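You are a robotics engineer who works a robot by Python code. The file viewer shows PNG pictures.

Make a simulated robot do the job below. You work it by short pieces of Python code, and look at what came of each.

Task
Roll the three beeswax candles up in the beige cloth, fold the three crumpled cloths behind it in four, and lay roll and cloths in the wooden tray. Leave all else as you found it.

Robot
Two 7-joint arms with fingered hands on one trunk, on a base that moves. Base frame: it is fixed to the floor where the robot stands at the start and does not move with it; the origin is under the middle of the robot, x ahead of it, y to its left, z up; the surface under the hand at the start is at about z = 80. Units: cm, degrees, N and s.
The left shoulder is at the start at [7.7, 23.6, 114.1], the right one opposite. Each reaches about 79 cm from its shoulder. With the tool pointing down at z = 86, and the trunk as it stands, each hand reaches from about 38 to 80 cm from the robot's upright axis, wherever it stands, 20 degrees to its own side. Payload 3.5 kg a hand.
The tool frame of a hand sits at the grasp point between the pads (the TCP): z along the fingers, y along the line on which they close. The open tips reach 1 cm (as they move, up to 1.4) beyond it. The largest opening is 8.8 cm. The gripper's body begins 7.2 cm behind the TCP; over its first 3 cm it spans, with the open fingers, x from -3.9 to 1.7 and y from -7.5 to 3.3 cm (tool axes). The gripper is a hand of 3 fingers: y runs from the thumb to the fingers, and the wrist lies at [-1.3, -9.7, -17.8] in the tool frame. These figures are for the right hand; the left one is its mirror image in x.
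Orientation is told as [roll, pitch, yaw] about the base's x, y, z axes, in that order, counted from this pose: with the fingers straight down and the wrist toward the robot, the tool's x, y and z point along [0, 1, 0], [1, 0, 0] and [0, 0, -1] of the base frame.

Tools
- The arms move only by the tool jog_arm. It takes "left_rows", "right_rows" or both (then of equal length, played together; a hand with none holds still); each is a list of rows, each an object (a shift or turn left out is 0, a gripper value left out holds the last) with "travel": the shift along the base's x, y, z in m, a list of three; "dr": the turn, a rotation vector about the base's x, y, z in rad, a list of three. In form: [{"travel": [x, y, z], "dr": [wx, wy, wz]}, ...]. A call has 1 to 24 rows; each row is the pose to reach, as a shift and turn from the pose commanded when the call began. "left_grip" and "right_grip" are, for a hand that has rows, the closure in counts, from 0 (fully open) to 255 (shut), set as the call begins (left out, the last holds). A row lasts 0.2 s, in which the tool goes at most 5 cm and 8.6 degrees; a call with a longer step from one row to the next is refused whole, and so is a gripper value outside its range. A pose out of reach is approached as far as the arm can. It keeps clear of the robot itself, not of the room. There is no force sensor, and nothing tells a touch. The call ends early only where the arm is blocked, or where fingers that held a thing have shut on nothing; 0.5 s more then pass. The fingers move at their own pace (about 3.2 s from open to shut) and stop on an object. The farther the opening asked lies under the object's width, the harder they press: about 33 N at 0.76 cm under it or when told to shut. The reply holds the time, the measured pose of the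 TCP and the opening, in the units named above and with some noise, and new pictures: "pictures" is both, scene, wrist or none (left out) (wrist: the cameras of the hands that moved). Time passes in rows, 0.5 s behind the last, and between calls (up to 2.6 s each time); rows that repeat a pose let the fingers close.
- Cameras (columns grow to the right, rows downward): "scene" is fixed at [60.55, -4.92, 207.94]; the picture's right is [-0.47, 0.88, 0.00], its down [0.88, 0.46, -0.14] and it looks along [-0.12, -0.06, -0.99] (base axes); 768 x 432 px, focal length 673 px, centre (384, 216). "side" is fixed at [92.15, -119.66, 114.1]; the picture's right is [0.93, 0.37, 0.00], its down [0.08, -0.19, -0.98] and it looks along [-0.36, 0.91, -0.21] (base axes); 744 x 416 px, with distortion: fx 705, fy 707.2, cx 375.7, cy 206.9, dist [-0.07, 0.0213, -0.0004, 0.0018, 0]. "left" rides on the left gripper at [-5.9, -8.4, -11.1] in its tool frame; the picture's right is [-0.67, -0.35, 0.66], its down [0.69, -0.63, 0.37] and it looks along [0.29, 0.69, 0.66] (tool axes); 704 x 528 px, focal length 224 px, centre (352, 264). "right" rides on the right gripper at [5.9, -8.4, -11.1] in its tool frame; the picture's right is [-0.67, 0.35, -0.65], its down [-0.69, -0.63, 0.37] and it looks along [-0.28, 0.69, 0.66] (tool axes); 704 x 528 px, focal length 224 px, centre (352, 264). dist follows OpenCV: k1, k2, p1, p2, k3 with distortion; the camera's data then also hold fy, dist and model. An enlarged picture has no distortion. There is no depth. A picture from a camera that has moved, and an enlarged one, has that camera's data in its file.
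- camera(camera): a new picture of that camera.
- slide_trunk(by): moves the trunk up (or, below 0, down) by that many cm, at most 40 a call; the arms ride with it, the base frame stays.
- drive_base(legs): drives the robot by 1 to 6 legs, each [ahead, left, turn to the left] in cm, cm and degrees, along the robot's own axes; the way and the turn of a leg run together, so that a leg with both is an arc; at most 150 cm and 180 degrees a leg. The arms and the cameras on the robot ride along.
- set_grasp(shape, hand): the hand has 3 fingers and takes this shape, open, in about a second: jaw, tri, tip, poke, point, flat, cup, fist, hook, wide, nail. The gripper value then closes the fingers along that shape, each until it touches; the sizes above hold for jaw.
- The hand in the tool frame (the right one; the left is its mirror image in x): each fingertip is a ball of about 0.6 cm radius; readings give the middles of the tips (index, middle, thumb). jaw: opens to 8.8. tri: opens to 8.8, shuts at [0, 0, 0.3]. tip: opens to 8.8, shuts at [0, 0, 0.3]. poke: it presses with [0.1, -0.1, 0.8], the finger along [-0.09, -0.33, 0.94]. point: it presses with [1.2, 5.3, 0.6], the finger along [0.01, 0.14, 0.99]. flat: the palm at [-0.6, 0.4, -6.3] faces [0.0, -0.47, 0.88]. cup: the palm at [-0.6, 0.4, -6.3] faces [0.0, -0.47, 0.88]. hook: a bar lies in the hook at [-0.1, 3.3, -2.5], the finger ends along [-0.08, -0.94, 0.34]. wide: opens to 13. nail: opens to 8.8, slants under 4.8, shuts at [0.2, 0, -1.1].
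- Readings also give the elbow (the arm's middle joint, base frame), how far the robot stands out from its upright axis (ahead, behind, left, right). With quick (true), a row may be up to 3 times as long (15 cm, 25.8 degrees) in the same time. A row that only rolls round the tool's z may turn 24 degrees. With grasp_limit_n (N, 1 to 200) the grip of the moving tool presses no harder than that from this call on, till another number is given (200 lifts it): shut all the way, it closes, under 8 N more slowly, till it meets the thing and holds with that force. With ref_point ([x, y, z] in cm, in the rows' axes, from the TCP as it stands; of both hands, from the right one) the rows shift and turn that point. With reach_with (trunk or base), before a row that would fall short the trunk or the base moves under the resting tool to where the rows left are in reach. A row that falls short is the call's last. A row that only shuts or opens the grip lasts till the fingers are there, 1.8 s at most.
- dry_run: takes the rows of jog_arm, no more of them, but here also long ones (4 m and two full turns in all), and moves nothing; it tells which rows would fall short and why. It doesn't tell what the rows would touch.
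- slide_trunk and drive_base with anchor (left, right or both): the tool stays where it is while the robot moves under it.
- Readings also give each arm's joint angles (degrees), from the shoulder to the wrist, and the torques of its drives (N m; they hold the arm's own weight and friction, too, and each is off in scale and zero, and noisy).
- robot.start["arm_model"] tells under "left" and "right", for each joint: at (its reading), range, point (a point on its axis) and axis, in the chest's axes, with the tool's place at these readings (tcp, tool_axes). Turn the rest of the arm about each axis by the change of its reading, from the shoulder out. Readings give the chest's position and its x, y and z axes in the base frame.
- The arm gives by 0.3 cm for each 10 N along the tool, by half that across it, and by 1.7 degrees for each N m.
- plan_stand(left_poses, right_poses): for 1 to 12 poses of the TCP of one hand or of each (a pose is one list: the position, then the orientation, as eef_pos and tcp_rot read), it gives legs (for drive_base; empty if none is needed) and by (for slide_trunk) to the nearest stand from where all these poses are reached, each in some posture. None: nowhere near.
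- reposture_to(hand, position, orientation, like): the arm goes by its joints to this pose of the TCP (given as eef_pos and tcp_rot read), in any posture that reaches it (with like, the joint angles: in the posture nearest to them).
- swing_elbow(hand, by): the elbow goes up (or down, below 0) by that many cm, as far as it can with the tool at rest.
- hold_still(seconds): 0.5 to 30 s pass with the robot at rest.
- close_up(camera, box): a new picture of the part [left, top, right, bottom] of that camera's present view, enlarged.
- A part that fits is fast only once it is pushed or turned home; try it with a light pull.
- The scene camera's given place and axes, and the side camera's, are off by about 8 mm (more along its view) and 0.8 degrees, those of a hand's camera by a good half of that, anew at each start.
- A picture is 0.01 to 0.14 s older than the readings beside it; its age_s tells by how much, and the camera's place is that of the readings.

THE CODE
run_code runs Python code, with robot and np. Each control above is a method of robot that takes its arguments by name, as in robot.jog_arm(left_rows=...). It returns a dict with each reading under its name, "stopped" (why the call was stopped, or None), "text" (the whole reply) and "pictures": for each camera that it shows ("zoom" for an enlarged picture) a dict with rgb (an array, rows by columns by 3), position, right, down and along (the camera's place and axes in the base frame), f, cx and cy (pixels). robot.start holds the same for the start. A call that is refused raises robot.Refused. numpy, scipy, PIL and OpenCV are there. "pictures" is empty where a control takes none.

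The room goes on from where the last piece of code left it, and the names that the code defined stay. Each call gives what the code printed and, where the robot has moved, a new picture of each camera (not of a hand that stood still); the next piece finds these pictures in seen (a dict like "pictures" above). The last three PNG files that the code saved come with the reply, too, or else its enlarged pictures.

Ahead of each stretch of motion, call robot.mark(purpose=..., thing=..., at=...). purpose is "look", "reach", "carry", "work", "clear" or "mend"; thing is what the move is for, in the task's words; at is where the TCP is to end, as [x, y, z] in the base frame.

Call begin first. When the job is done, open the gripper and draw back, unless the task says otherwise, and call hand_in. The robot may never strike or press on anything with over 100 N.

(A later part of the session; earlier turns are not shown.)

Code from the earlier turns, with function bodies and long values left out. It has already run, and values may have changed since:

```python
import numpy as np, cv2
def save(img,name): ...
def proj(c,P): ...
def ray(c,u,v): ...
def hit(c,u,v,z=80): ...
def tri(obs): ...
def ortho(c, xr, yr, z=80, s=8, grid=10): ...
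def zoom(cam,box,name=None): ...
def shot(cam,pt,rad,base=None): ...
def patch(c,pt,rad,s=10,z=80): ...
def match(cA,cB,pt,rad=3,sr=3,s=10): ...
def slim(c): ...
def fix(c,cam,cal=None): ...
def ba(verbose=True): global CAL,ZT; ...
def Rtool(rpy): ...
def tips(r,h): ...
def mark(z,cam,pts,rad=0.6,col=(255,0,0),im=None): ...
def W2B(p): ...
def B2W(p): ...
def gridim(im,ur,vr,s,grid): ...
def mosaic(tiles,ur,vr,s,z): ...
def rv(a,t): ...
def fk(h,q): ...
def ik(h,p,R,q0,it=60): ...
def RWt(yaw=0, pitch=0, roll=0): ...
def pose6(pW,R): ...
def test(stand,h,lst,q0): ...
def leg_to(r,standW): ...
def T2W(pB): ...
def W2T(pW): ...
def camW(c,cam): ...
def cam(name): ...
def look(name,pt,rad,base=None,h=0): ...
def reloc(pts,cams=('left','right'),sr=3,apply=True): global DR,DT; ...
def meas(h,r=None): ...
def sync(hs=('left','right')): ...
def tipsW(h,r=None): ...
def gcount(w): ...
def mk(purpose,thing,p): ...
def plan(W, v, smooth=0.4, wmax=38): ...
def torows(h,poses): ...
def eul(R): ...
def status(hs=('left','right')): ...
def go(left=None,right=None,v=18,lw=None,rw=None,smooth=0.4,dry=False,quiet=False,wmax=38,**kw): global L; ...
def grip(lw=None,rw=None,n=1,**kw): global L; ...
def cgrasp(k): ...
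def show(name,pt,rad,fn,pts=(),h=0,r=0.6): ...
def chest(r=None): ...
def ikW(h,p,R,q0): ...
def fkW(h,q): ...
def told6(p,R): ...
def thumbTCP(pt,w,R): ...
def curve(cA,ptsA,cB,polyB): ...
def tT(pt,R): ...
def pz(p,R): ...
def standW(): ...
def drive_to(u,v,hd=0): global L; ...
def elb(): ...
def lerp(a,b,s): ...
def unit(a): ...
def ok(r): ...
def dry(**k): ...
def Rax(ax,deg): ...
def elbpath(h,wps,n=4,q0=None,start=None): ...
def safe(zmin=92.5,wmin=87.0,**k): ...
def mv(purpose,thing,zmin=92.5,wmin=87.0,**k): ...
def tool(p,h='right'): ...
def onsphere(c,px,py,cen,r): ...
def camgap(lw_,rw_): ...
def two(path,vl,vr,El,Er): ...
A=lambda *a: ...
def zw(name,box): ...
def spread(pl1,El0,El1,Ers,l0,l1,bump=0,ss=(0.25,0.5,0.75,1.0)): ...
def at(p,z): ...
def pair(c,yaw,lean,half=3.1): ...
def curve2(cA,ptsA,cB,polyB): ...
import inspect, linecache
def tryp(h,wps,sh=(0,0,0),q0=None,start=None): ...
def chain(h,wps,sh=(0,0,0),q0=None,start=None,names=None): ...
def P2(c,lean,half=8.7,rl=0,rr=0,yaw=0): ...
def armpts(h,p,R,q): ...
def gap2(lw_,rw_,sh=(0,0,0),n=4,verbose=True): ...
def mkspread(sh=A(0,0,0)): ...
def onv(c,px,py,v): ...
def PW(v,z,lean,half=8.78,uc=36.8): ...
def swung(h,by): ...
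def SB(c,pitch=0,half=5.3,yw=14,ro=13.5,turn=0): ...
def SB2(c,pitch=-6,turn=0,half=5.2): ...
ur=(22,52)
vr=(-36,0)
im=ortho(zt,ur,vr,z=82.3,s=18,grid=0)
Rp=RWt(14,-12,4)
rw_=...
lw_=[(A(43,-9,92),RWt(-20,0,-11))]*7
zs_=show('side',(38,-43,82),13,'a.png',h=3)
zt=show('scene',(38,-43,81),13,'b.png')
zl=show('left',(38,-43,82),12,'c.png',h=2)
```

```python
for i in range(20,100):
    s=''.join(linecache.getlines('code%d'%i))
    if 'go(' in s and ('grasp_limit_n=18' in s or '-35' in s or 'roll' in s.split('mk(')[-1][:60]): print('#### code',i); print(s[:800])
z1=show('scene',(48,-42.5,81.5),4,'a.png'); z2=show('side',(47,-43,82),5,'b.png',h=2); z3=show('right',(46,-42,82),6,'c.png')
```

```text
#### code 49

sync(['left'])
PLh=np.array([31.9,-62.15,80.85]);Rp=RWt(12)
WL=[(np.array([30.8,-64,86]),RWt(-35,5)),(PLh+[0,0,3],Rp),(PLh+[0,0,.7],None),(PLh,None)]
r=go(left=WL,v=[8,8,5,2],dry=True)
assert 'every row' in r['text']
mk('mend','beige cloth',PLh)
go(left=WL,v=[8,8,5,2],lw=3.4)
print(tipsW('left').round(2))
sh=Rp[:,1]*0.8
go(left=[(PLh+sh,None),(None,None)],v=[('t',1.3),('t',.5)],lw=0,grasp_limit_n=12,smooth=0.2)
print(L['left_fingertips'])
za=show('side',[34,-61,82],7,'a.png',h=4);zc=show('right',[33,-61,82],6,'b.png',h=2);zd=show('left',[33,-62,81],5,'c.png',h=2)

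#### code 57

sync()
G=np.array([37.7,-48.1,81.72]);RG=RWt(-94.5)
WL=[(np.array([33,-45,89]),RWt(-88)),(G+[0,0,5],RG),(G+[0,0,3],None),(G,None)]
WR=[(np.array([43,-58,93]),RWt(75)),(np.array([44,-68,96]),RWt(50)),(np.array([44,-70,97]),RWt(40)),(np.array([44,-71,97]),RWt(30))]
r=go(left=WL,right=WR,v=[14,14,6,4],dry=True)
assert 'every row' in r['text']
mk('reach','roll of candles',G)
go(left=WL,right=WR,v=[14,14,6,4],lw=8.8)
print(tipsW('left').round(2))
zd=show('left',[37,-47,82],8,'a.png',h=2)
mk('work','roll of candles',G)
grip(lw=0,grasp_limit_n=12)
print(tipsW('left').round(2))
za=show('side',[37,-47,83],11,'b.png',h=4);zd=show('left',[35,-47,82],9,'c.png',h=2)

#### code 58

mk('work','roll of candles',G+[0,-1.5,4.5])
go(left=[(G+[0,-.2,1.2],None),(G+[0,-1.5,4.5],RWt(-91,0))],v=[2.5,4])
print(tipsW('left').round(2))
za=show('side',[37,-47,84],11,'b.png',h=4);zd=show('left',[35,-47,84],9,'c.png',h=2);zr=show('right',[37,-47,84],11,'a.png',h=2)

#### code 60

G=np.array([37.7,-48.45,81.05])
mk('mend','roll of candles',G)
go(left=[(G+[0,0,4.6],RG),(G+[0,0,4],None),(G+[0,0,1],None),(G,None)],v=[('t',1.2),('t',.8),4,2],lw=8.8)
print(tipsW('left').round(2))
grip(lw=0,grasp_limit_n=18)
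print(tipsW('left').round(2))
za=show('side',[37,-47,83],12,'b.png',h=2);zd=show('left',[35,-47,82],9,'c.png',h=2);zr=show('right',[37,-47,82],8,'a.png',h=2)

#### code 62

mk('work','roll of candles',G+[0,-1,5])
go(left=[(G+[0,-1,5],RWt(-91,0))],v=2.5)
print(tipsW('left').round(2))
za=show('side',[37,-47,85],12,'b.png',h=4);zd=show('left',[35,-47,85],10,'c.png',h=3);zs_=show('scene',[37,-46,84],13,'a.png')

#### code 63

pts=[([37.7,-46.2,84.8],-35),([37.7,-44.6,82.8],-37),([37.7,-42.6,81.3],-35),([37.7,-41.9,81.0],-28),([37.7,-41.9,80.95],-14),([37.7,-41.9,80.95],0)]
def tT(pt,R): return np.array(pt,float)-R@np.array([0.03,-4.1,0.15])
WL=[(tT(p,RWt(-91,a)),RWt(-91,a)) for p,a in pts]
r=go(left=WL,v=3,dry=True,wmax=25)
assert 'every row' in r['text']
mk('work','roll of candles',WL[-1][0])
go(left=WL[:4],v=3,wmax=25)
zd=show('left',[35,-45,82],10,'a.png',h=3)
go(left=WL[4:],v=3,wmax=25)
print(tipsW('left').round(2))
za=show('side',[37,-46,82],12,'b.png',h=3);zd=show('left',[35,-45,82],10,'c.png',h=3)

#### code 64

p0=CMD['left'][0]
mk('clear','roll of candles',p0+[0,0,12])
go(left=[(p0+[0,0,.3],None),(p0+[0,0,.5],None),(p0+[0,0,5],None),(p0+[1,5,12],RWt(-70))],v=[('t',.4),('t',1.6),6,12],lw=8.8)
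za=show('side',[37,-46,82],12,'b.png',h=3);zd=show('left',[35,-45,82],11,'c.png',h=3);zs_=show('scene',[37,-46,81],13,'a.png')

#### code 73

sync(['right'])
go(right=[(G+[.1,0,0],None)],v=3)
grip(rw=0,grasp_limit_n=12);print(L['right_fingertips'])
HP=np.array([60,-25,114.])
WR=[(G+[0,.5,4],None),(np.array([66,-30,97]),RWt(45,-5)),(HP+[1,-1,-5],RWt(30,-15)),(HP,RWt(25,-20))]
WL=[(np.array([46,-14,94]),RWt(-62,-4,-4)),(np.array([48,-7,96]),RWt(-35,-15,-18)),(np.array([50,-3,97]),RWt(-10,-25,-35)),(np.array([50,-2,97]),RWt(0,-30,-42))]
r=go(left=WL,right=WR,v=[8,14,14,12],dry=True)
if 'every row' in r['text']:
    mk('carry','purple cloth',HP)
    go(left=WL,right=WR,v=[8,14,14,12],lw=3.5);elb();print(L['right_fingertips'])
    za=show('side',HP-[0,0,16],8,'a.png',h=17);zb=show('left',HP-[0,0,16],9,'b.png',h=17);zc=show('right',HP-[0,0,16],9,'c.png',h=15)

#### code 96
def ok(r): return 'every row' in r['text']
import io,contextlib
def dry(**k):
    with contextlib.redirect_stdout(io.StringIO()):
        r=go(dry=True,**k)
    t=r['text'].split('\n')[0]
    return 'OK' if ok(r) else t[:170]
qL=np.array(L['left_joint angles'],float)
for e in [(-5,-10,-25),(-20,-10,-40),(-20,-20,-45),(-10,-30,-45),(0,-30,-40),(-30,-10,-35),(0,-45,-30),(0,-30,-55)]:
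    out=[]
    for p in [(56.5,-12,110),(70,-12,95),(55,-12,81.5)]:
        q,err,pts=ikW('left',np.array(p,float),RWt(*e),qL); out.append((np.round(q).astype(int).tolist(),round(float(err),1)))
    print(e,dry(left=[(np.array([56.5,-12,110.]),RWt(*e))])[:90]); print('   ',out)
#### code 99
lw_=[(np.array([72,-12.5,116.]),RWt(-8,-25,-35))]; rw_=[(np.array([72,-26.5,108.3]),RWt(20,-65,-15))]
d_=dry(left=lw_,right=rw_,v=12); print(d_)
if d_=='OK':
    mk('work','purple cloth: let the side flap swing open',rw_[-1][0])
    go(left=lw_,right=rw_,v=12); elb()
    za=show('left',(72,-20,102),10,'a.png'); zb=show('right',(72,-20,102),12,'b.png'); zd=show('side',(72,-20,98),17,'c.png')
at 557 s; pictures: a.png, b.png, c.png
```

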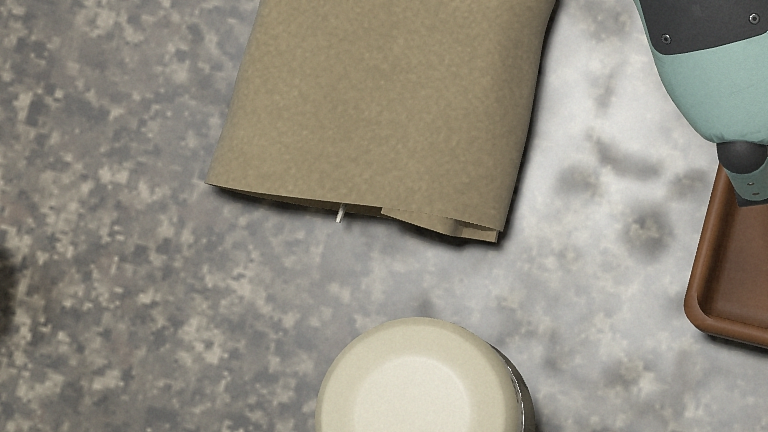

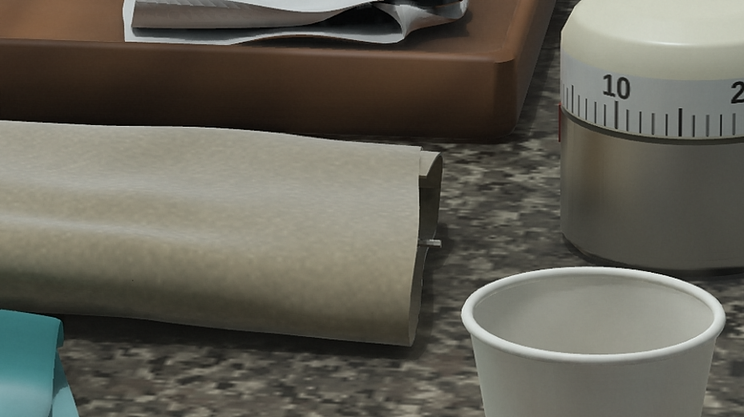

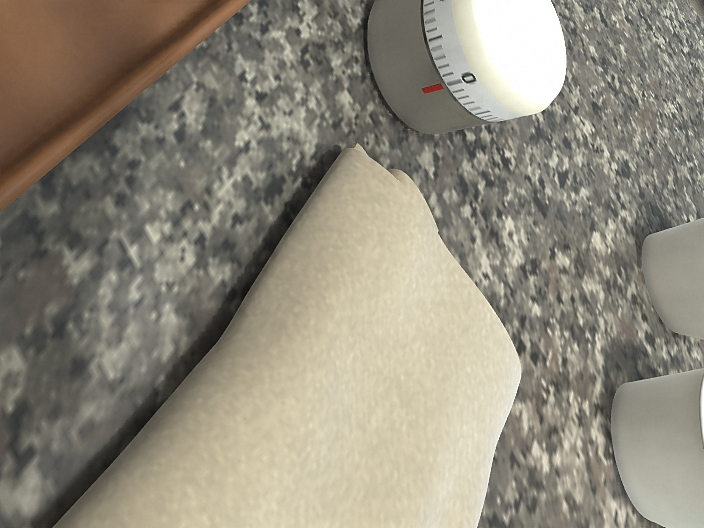

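```python
st=robot.start['pictures']['scene']['rgb']; save(cv2.resize(st[60:300,120:520],None,fx=2.2,fy=2.2,interpolation=cv2.INTER_CUBIC),'a.png')
zt=show('scene',(38,-43,81),13,'b.png')
ur=(24,52); vr=(-56,-30)
im=ortho(zt,ur,vr,z=81.3,s=22,grid=0); save(gridim(im,ur,vr,22,2),'b.png')
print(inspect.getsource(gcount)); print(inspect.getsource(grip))
print(tri([(z1,338,222),(z2,441,243)]))
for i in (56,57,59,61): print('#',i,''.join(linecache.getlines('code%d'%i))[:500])
```

```text
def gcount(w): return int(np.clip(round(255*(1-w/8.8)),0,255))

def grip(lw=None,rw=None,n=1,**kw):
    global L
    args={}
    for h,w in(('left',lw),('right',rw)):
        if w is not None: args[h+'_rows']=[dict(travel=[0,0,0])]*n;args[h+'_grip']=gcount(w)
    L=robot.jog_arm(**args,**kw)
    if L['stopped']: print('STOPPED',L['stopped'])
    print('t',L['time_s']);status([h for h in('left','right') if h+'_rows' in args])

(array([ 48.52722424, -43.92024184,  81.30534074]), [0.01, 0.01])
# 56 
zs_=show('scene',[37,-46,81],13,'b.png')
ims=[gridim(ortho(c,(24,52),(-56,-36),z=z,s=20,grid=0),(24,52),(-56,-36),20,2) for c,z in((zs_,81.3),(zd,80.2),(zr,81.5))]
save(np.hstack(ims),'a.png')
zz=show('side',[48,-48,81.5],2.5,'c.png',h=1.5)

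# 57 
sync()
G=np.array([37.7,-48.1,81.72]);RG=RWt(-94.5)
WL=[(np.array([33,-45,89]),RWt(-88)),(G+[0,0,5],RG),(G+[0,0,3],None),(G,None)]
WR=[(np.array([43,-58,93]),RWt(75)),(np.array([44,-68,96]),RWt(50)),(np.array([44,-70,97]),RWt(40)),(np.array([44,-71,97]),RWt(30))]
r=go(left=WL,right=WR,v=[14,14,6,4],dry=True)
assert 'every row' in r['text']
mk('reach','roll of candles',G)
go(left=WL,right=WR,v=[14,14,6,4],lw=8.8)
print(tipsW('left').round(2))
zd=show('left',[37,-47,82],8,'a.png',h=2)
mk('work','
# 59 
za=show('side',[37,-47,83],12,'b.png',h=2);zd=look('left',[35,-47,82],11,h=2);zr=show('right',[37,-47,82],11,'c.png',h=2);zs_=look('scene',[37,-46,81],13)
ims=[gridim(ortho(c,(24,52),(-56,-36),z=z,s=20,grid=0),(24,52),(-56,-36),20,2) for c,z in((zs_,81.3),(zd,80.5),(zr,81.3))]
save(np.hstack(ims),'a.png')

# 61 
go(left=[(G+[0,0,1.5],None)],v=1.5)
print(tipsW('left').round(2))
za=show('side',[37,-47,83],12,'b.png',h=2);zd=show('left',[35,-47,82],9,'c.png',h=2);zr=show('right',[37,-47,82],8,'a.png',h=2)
at 557 s; pictures: a.png, b.png
```

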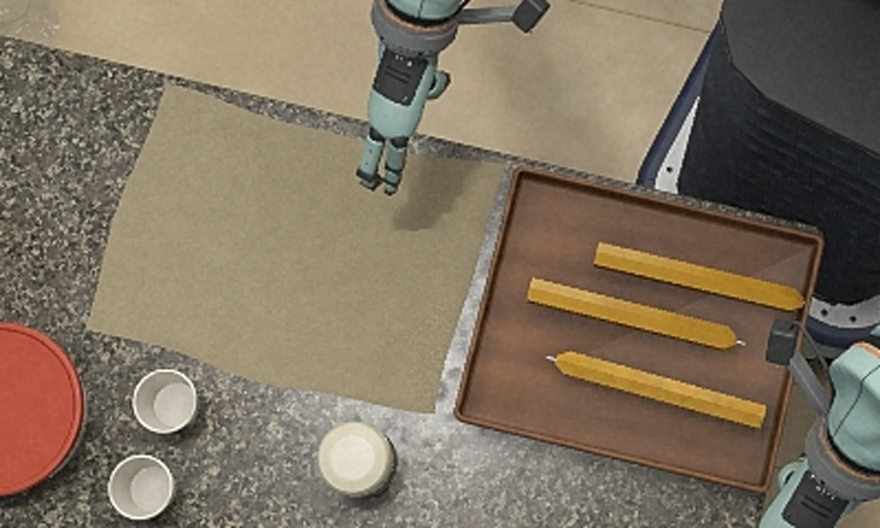

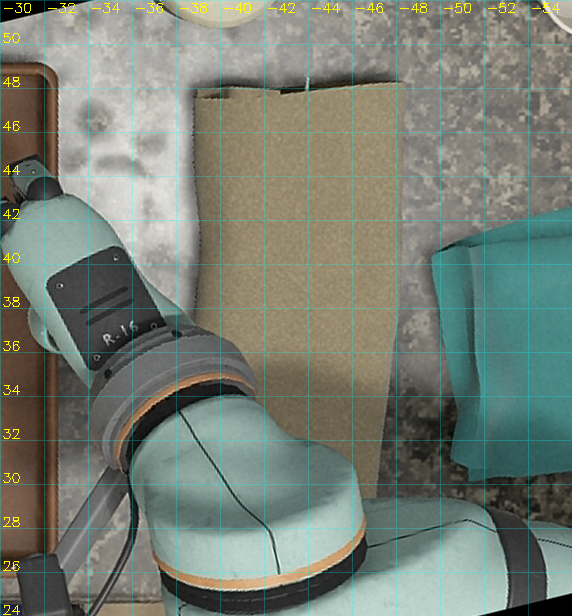

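```python
zt=show('scene',(58,-9,81),9,'a.png'); zr=show('right',(58,-9,81),8,'b.png',h=1); zs_=show('side',(58,-9,82),9,'c.png',h=3)
```

```text
at 557 s; pictures: a.png, b.png, c.png
```

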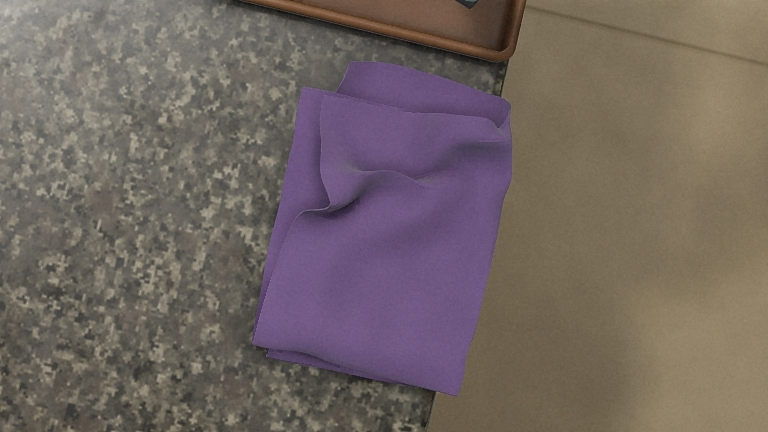

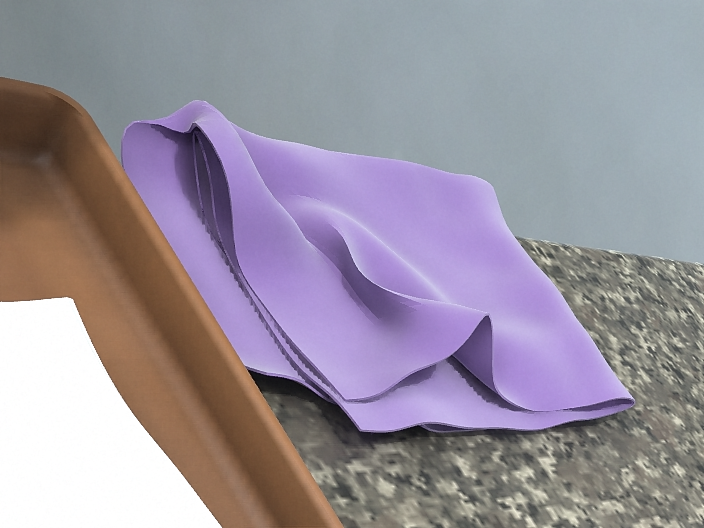

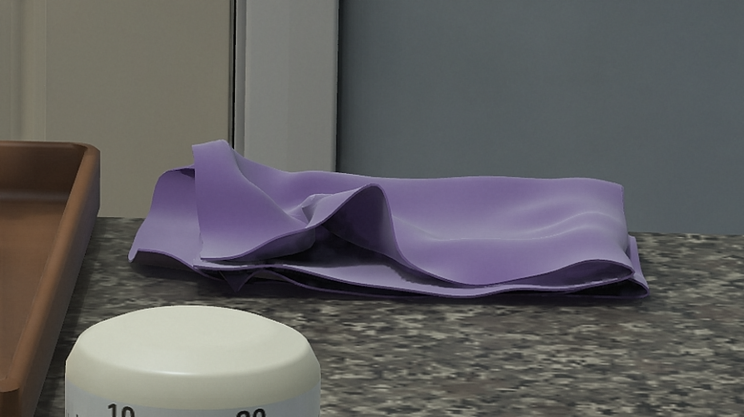

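```python
G=A(37.7,-43.4,81.05); RG=RWt(86,0,0)
def tF(pt,R): return np.array(pt,float)-R@np.array([-0.2,4.1,0.25])
land=[((33.0,-19,85.4),35),((34.2,-19,83.4),37),((35.9,-19,81.9),35),((36.4,-19,81.6),28),((36.4,-19,81.55),14),((36.3,-19,81.55),0)]
WLand=[(tF(p,RWt(-4,a)),RWt(-4,a)) for p,a in land]
rw_=[(A(39,-41,89),RWt(68,-2,0)),(at(G,86),RG),(G,RG),(at(G,88),RG),(A(34,-28,89),RWt(35,5,0)),(A(30,-19,89),RWt(-4,20,0))]+WLand
lw_=[(A(47,0,95),RWt(-45,-12,-5))]*len(rw_)
g=gap2(lw_,rw_)
```

```text
gap 22.0 L [47.  0. 95.] [65, 73, -37, 98, 115, -64, 8] [ 16.  26. 104.] R [ 39. -41.  89.] [62, 72, -40, 110, 117, -71, -2] [ 16. -71. 103.]
gap 37.8 L [47.  0. 95.] [65, 73, -37, 98, 115, -64, 8] [ 16.  26. 104.] R [ 38. -43.  86.] [59, 70, -40, 104, 130, -81, -24] [ 15. -70. 102.]
gap 39.9 L [47.  0. 95.] [65, 73, -37, 98, 115, -64, 8] [ 16.  26. 104.] R [ 38. -43.  81.] [54, 66, -41, 102, 124, -78, -28] [ 15. -70.  99.]
gap 39.5 L [47.  0. 95.] [65, 73, -37, 98, 115, -64, 8] [ 16.  26. 104.] R [ 38. -43.  88.] [61, 71, -40, 104, 132, -83, -22] [ 16. -71. 103.]
gap 25.4 L [47.  0. 95.] [65, 73, -37, 98, 115, -64, 8] [ 16.  26. 104.] R [ 34. -28.  89.] [84, 55, -62, 126, 88, -90, 82] [ 24. -62. 105.]
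gap 14.6 L [47.  0. 95.] [65, 73, -37, 98, 115, -64, 8] [ 16.  26. 104.] R [ 30. -19.  89.] [106, 34, -78, 111, 112, -108, 139] [ 29. -49. 111.]
gap 13.1 L [47.  0. 95.] [65, 73, -37, 98, 115, -64, 8] [ 16.  26. 104.] R [ 30. -19.  88.] [102, 32, -75, 100, 123, -107, 127] [ 29. -49. 109.]
gap 12.9 L [47.  0. 95.] [65, 73, -37, 98, 115, -64, 8] [ 16.  26. 104.] R [ 31. -19.  86.] [99, 31, -75, 96, 122, -106, 123] [ 29. -48. 107.]
gap 13.0 L [47.  0. 95.] [65, 73, -37, 98, 115, -64, 8] [ 16.  26. 104.] R [ 33. -19.  84.] [97, 30, -75, 93, 118, -105, 121] [ 29. -48. 106.]
gap 13.2 L [47.  0. 95.] [65, 73, -37, 98, 115, -64, 8] [ 16.  26. 104.] R [ 33. -19.  84.] [97, 30, -77, 98, 110, -104, 125] [ 29. -48. 106.]
gap 14.0 L [47.  0. 95.] [65, 73, -37, 98, 115, -64, 8] [ 16.  26. 104.] R [ 33. -19.  83.] [99, 29, -82, 108, 96, -106, 139] [ 29. -48. 107.]
gap 16.1 L [47.  0. 95.] [65, 73, -37, 98, 115, -64, 8] [ 16.  26. 104.] R [ 32. -19.  82.] [101, 27, -89, 114, 86, -112, 154] [ 29. -46. 107.]
at 557 s; pictures: none, as the robot has not moved
```

```python
mk('reach','roll of candles',G)
L=robot.set_grasp(shape='wide',hand='right'); sync(); print(L['right_gripper_width'],L['right_fingertips'])
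rw_=[(A(39,-41,89.5),RWt(68,-2,0)),(at(G,86),RG),(at(G,84.6),RG)]
lw_=[(A(46,-2,94.5),RWt(-38,-9,-6)),(A(47,0,95),RWt(-45,-12,-5)),(A(47,0,95),RWt(-45,-12,-5))]
if mv('reach','roll of candles',left=lw_,right=rw_,v=[14,10,6],rw=10.0*8.8/13):
    print(L['right_fingertips']); print(tipsW('right').round(2))
    zr=show('right',(37,-43,82),9,'a.png',h=1); zl=show('left',(58,-8,81),8,'b.png') ; zt=show('scene',(38,-43,81),13,'c.png')
```

```text
12.28 [[0.62, 6.78, -0.91], [-0.88, 6.76, -0.74], [0.0, -6.92, -1.0]]
left lowest elbow [ 16.  26. 104.] wrist [ 36.   1. 110.] ikerr 0.0 q [64, 73, -36, 98, 115, -64, 8]
right lowest elbow [ 15. -70. 101.] wrist [ 38. -53. 102.] ikerr 0.0 q [57, 69, -40, 103, 128, -81, -25]
dry OK
t 561.5 12 rows
left at [ 4.695e+01 -3.000e-02  9.499e+01] rpy [ -5.  -11.8 -45.2] err [-0.05 -0.03 -0.01] 0.3 w 2.1 q [64, 73, -35, 99, 115, -64, 8]
right at [ 37.74 -43.32  84.66] rpy [-0.   0.1 86.1] err [0.04 0.08 0.06] 0.2 w 9.88 q [57, 68, -39, 104, 128, -82, -23]
elbows [ 15.  26. 104.] [ 15. -70. 100.]
[[0.46, 5.54, -0.07], [-0.96, 5.58, 0.02], [-0.02, -5.56, -0.22]]
[[ 37.65 -37.77  84.72]
 [ 39.07 -37.82  84.63]
 [ 37.38 -48.87  84.89]]
at 562 s; pictures: scene, right, left, side, a.png, b.png, c.png
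```

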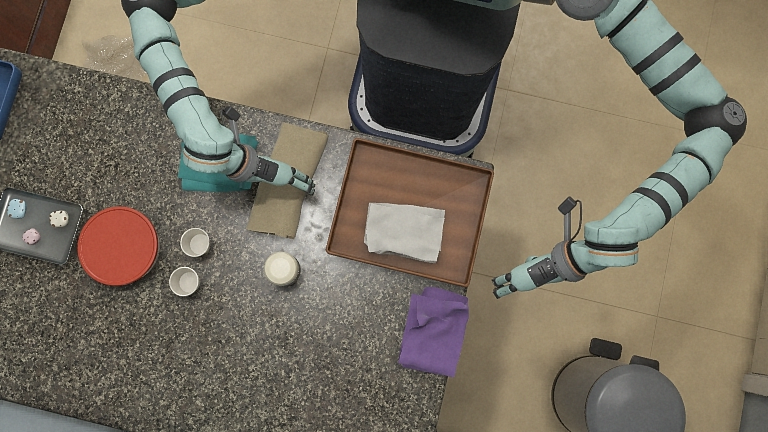

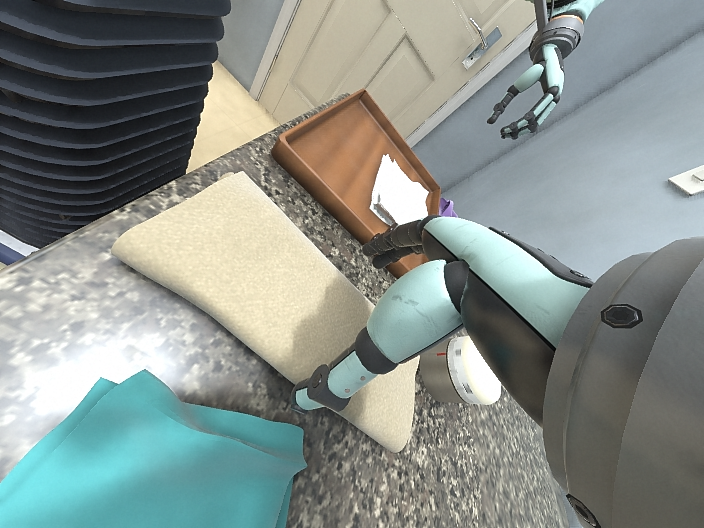

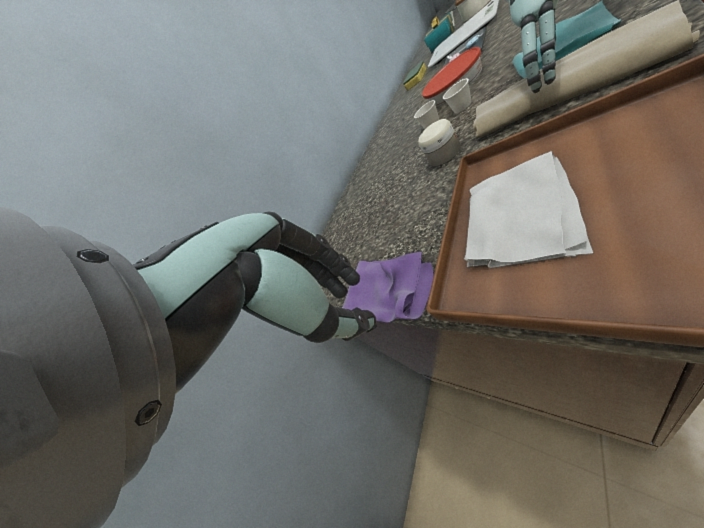

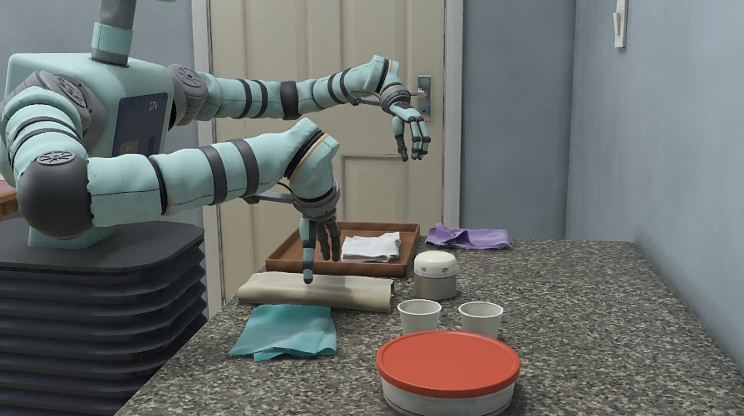

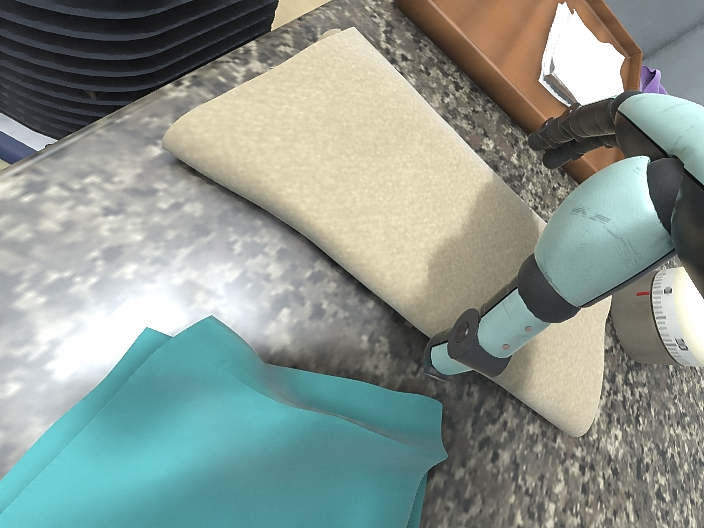

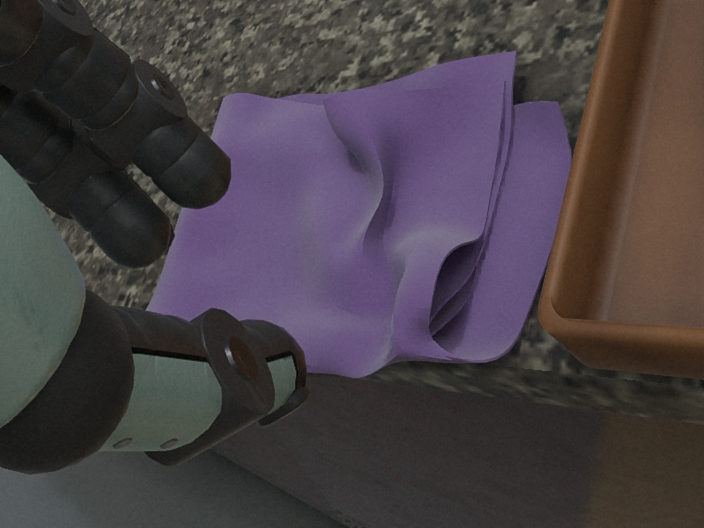

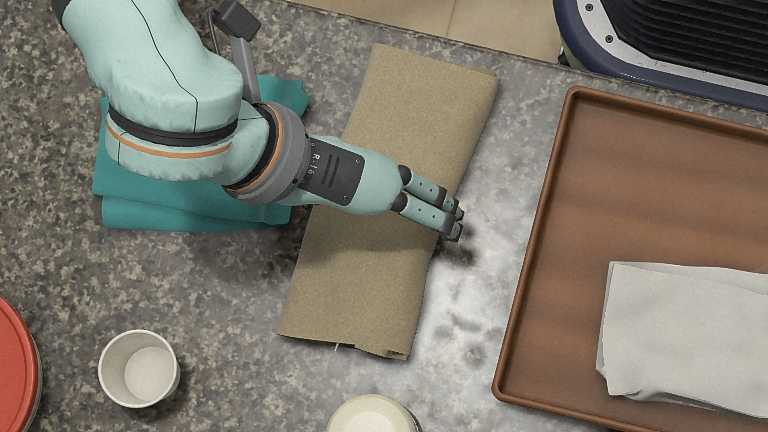

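```python
G=A(37.7,-43.4,81.05)
if mv('reach','roll of candles',right=[(at(G,82),RG),(G,RG)],v=[5,3]):
    grip(rw=0,grasp_limit_n=18); print(L['right_fingertips']); print(tipsW('right').round(2))
    zr=show('right',(37,-43,82),9,'a.png',h=1); zs_=show('side',(38,-43,82),13,'b.png',h=3); zt=show('scene',(38,-43,81),13,'c.png')
```

```text
right lowest elbow [ 15. -70.  98.] wrist [ 38. -53.  99.] ikerr 0.0 q [53, 66, -39, 101, 124, -79, -27]
dry OK
t 563.1 7 rows
right at [ 37.75 -43.35  81.1 ] rpy [ 0.   0.  86.2] err [0.05 0.05 0.05] 0.2 w 9.88 q [53, 66, -39, 102, 124, -79, -27]
elbows [ 15.  26. 104.] [ 15. -70.  98.]
t 566.4
right at [ 37.76 -43.39  81.15] rpy [ 0.   0.2 86.1] err [0.06 0.01 0.1 ] 0.2 w 5.28 q [53, 66, -39, 102, 124, -79, -27]
[[0.33, 2.49, 0.54], [-1.0, 1.93, 0.24], [0.09, -2.61, 0.43]]
[[ 37.6  -40.89  80.6 ]
 [ 38.89 -41.53  80.9 ]
 [ 37.49 -45.99  80.73]]
at 567 s; pictures: scene, right, side, a.png, b.png, c.png
```

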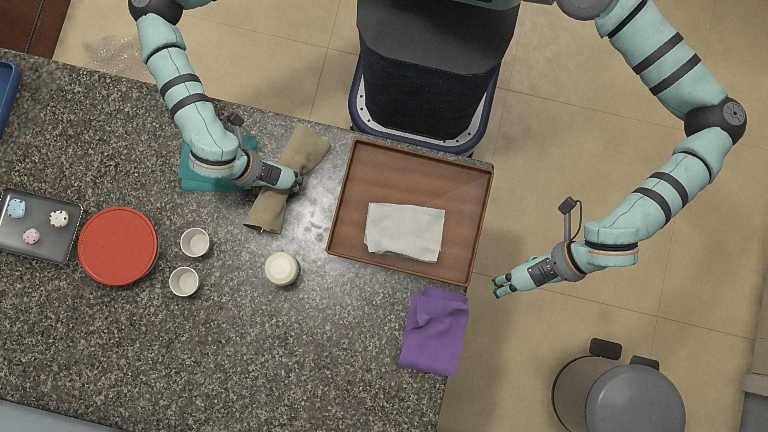

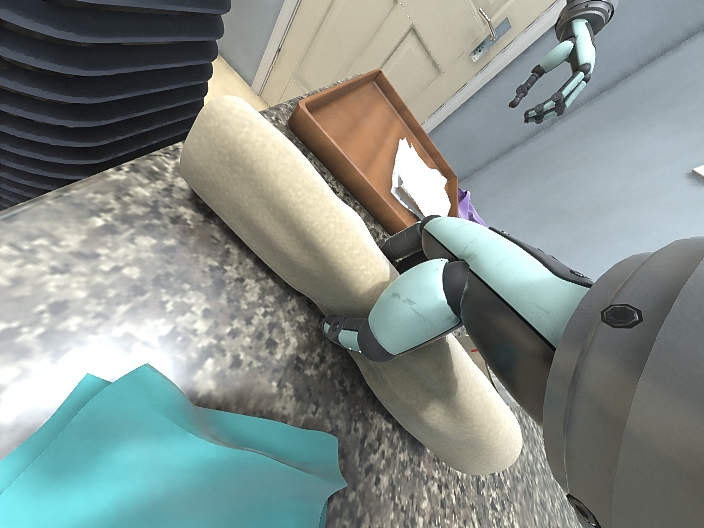

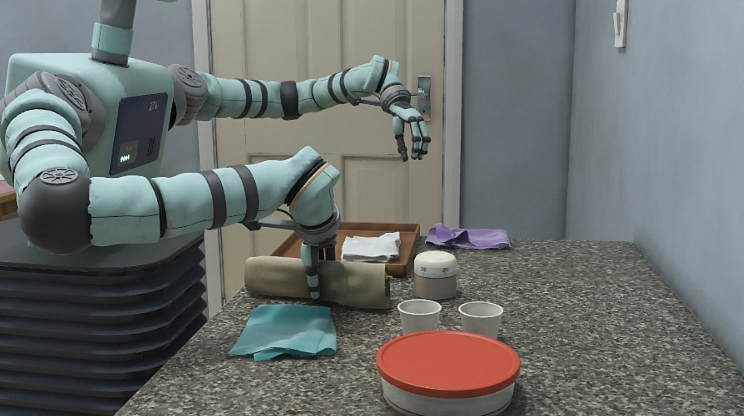

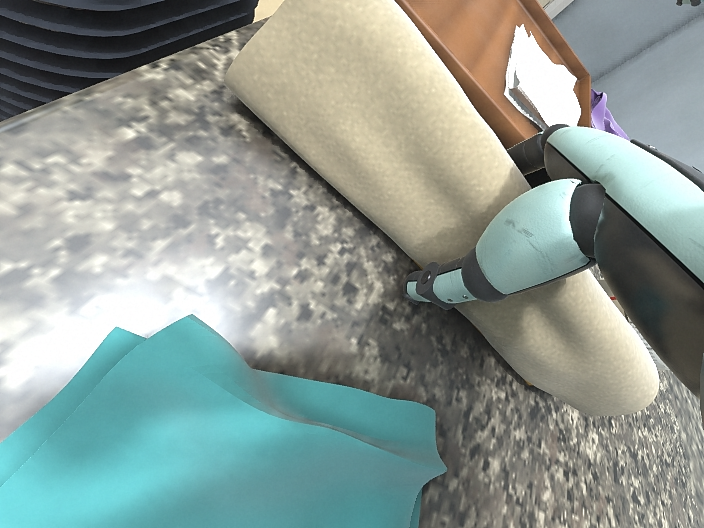

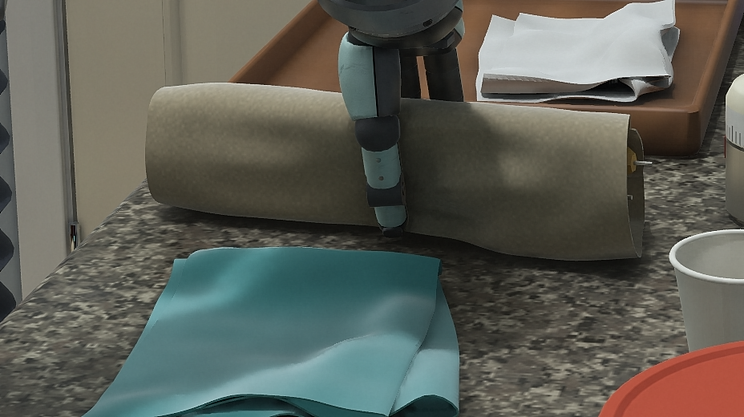

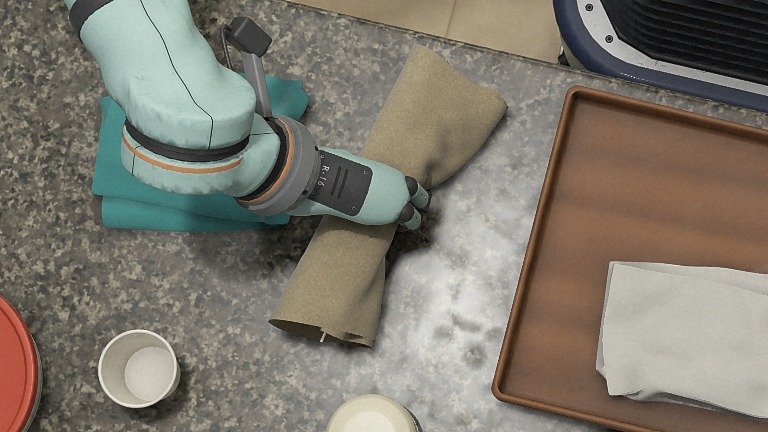

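```python
print([hit(zt,*p,82.8).round(1) for p in [(417,44),(508,103),(270,322),(372,346)]], tri([(zt,322,341),(zs_,651,163)]))
if mv('carry','roll of candles',right=[(at(G,82.6),RG),(at(G,86.5),RG)],v=[2,4]):
    print(L['right_fingertips'])
    zr=show('right',(37,-43,86),10,'a.png',h=3); zs_=show('side',(38,-43,85),13,'b.png',h=5); zl=show('left',(38,-42,85),12,'c.png',h=4)
```

```text
[array([ 25.9, -43.7,  82.8]), array([ 28.6, -36.3,  82.8]), array([ 47.7, -48.6,  82.8]), array([ 47.7, -41.2,  82.8])] (array([ 48.27990826, -44.5105007 ,  83.78270111]), [0.05, 0.05])
right lowest elbow [ 15. -70.  99.] wrist [ 38. -53.  99.] ikerr 0.0 q [58, 69, -38, 104, 130, -83, -22]
dry OK
t 572.6 11 rows
right at [ 37.76 -43.32  86.51] rpy [ 0.   0.  86.1] err [0.06 0.08 0.01] 0.1 w 0.85 q [59, 70, -38, 104, 130, -83, -22]
elbows [ 15.  26. 104.] [ 15. -71. 101.]
[[0.46, 0.81, 0.08], [-1.07, -0.03, 0.45], [0.13, -1.26, 0.1]]
at 574 s; pictures: scene, right, side, a.png, b.png, c.png
```

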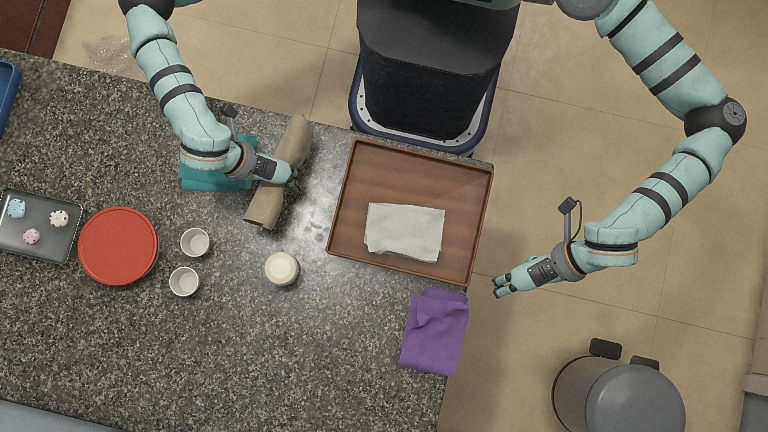

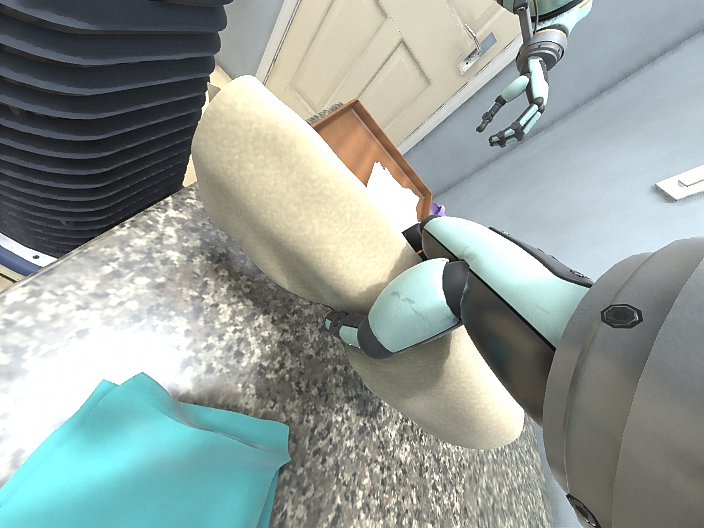

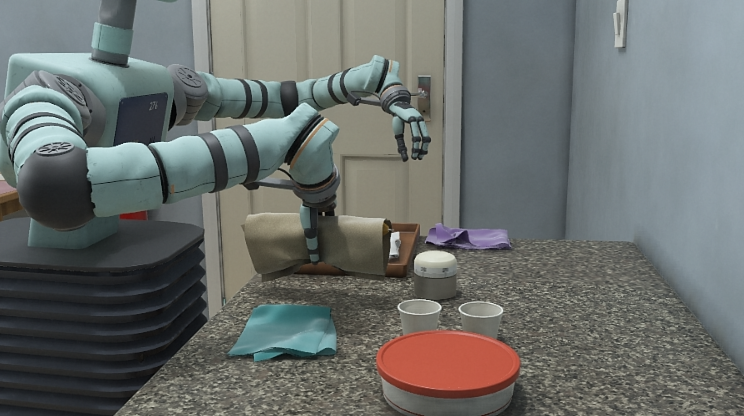

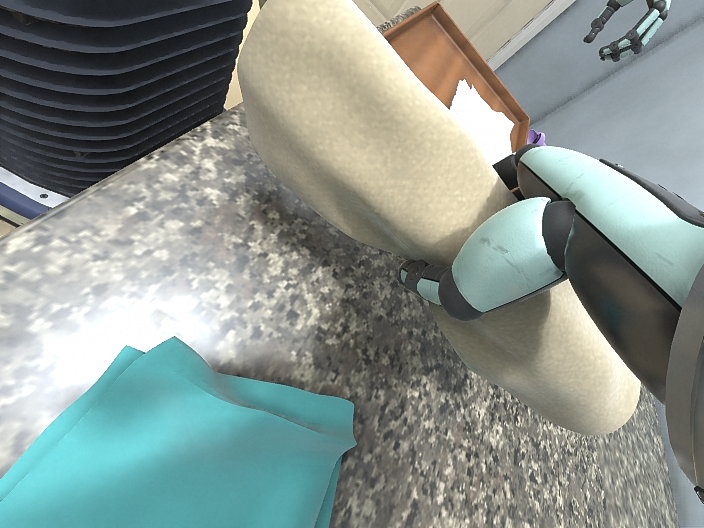

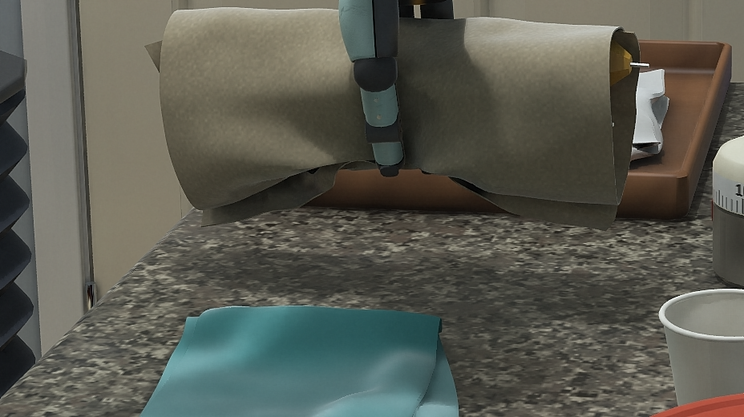

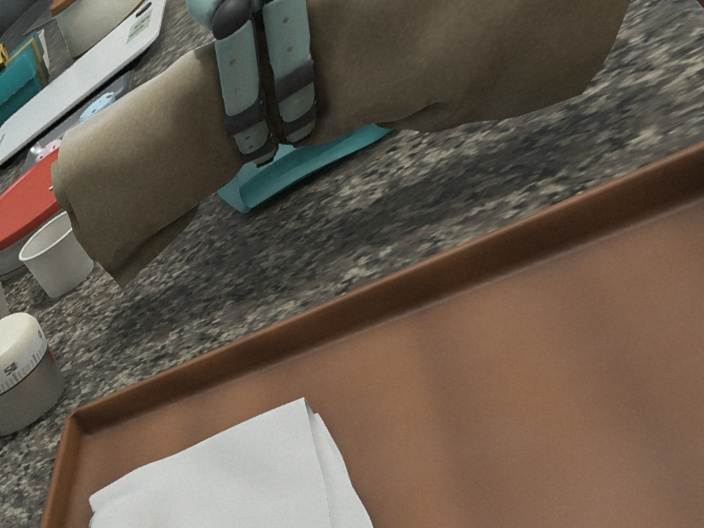

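```python
zt=show('scene',(38,-43,89),13,'a.png')
ur=(23,52); vr=(-56,-30)
im=ortho(zt,ur,vr,z=89.5,s=20,grid=0); save(gridim(im,ur,vr,20,2),'b.png')
z2=show('side',(47.5,-45,88),3,'c.png',h=5)
```

```text
at 577 s; pictures: a.png, b.png, c.png
```

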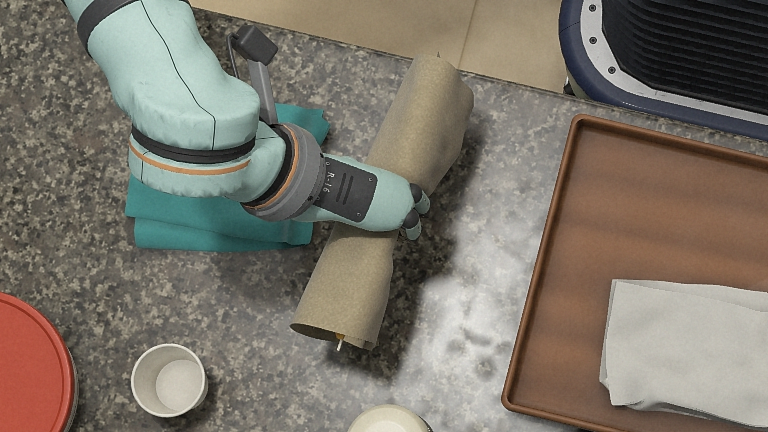

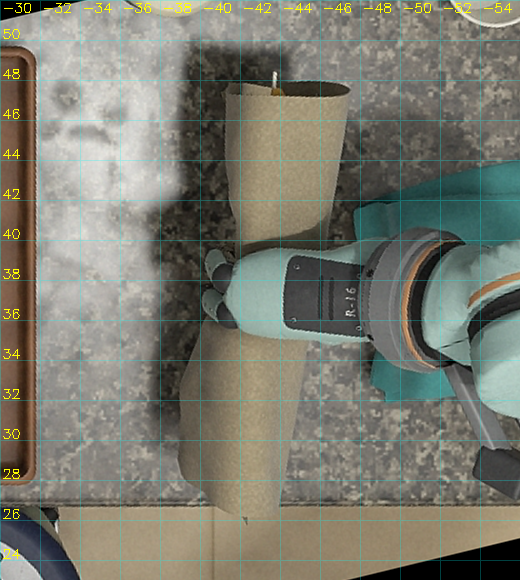

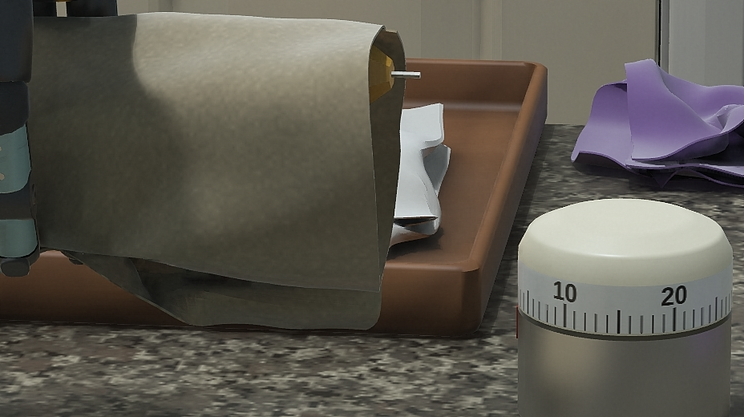

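```python
rw_=[(A(36.5,-39,88.5),RWt(74,0,0)),(A(33.5,-28,88.8),RWt(38,3,0)),(A(31,-19.2,87.3),RWt(3,10,0))]
if mv('carry','roll of candles',right=rw_,v=9,wmax=30):
    print(L['right_fingertips'])
    zs_=show('side',(31,-29,88),5,'a.png',h=5); zl=show('left',(31,-15,88),11,'b.png',h=4) ; zt=show('scene',(35,-18.5,84),14,'c.png')
```

```text
right lowest elbow [ 16. -70. 102.] wrist [ 37. -52. 105.] ikerr 0.0 q [100, 33, -76, 116, 99, -113, 138]
dry OK
t 583.7 18 rows
right at [ 31.07 -19.08  87.36] rpy [-0.1  9.9  3.2] err [0.07 0.12 0.06] 0.3 w 0.9 q [100, 32, -76, 116, 99, -113, 139]
elbows [ 15.  26. 104.] [ 29. -49. 108.]
[[0.5, 0.89, 0.26], [-1.01, 0.0, 0.39], [0.13, -1.63, 0.34]]
at 585 s; pictures: scene, right, side, a.png, b.png, c.png
```

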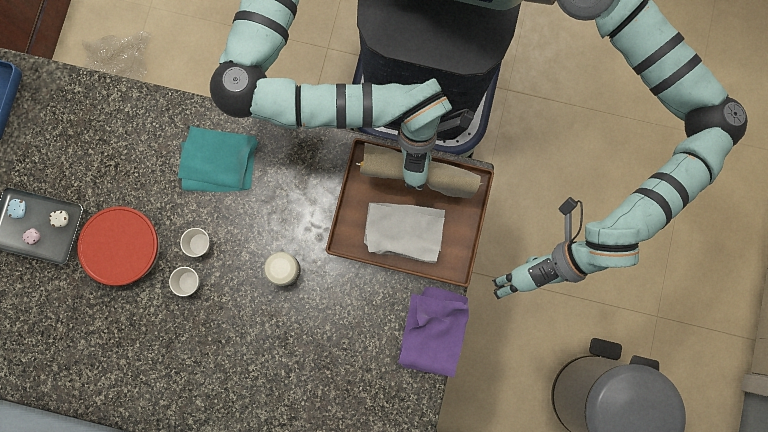

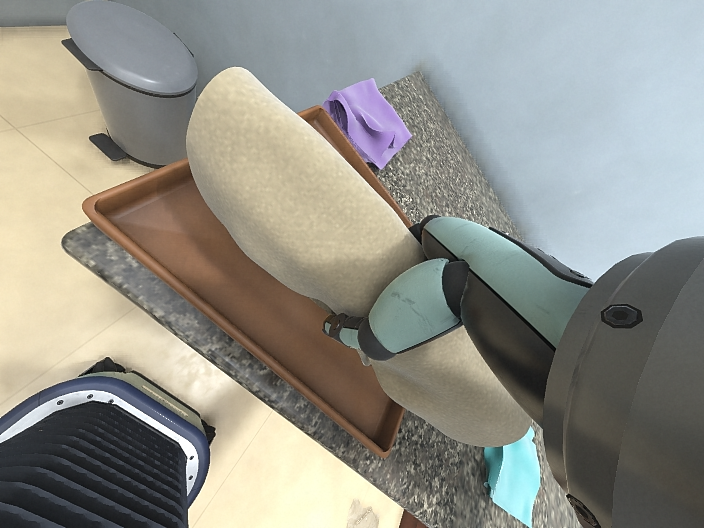

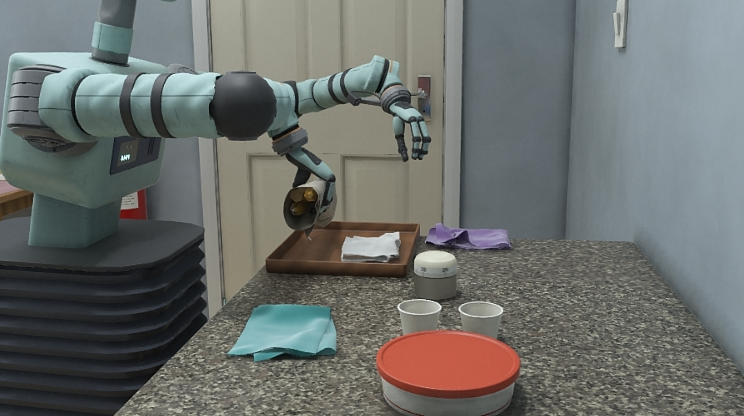

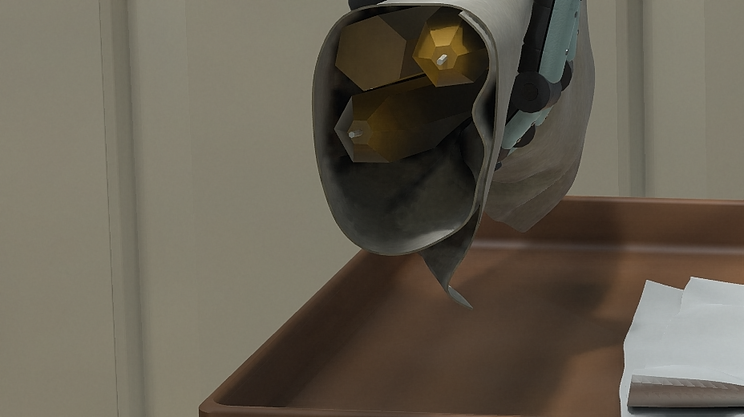

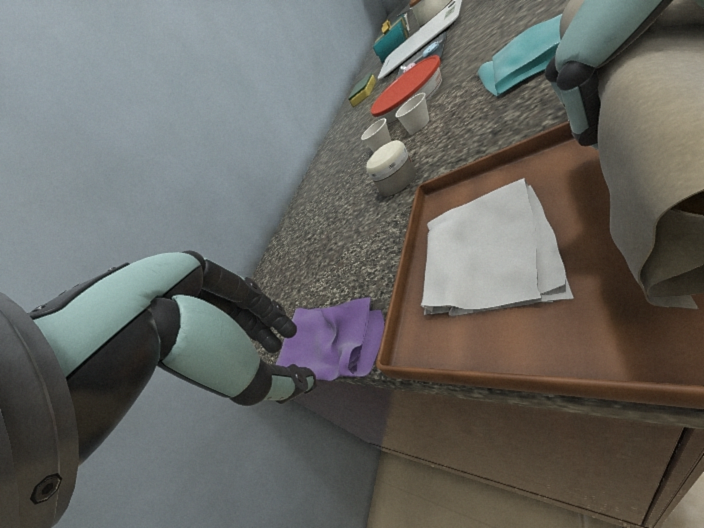

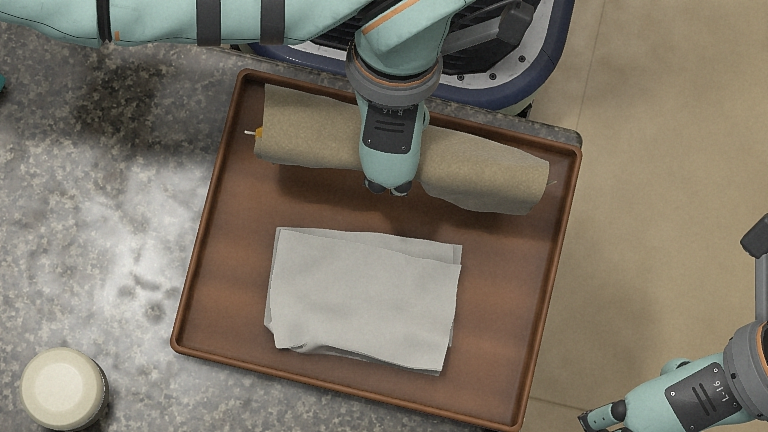

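```python
print(hit(zt,245,132,91).round(1),hit(zt,262,125,89).round(1),hit(zt,547,185,89).round(1),hit(zt,556,182,89).round(1), [hit(zt,*p,82.3).round(1) for p in [(248,76),(576,152),(178,345),(515,425)]])
vv=-19.0
path=[(29.4,85.2,25),(29.8,83.4,28),(31.6,82.25,22),(32.1,81.85,4)]
rw_=[(A(u,vv,z),RWt(3,p,0)) for u,z,p in path]
if mv('carry','roll of candles',right=rw_,v=[5,3.5,3,3],wmax=25):
    zs_=show('side',(32,-29,83),5,'a.png',h=4); zl=show('left',(31,-12,83),8,'b.png',h=3) ; zt=show('scene',(35,-18.5,82),14,'c.png')
```

```text
[ 32.9 -30.   91. ] [ 31.7 -29.1  89. ] [31.1 -7.4 89. ] [30.7 -6.8 89. ] [array([ 26.6, -31.6,  82.3]), array([26.5, -5.1, 82.3]), array([ 48.6, -31.8,  82.3]), array([48.5, -5.1, 82.3])]
right lowest elbow [ 28. -49. 104.] wrist [ 24. -21. 100.] ikerr 0.0 q [92, 30, -81, 115, 83, -112, 140]
dry OK
t 590.8 15 rows
right at [ 32.16 -18.91  81.91] rpy [-0.1  4.   2.9] err [0.06 0.09 0.06] 0.1 w 0.85 q [93, 29, -81, 115, 84, -112, 141]
elbows [ 15.  26. 104.] [ 28. -49. 104.]
at 592 s; pictures: scene, right, side, a.png, b.png, c.png
```

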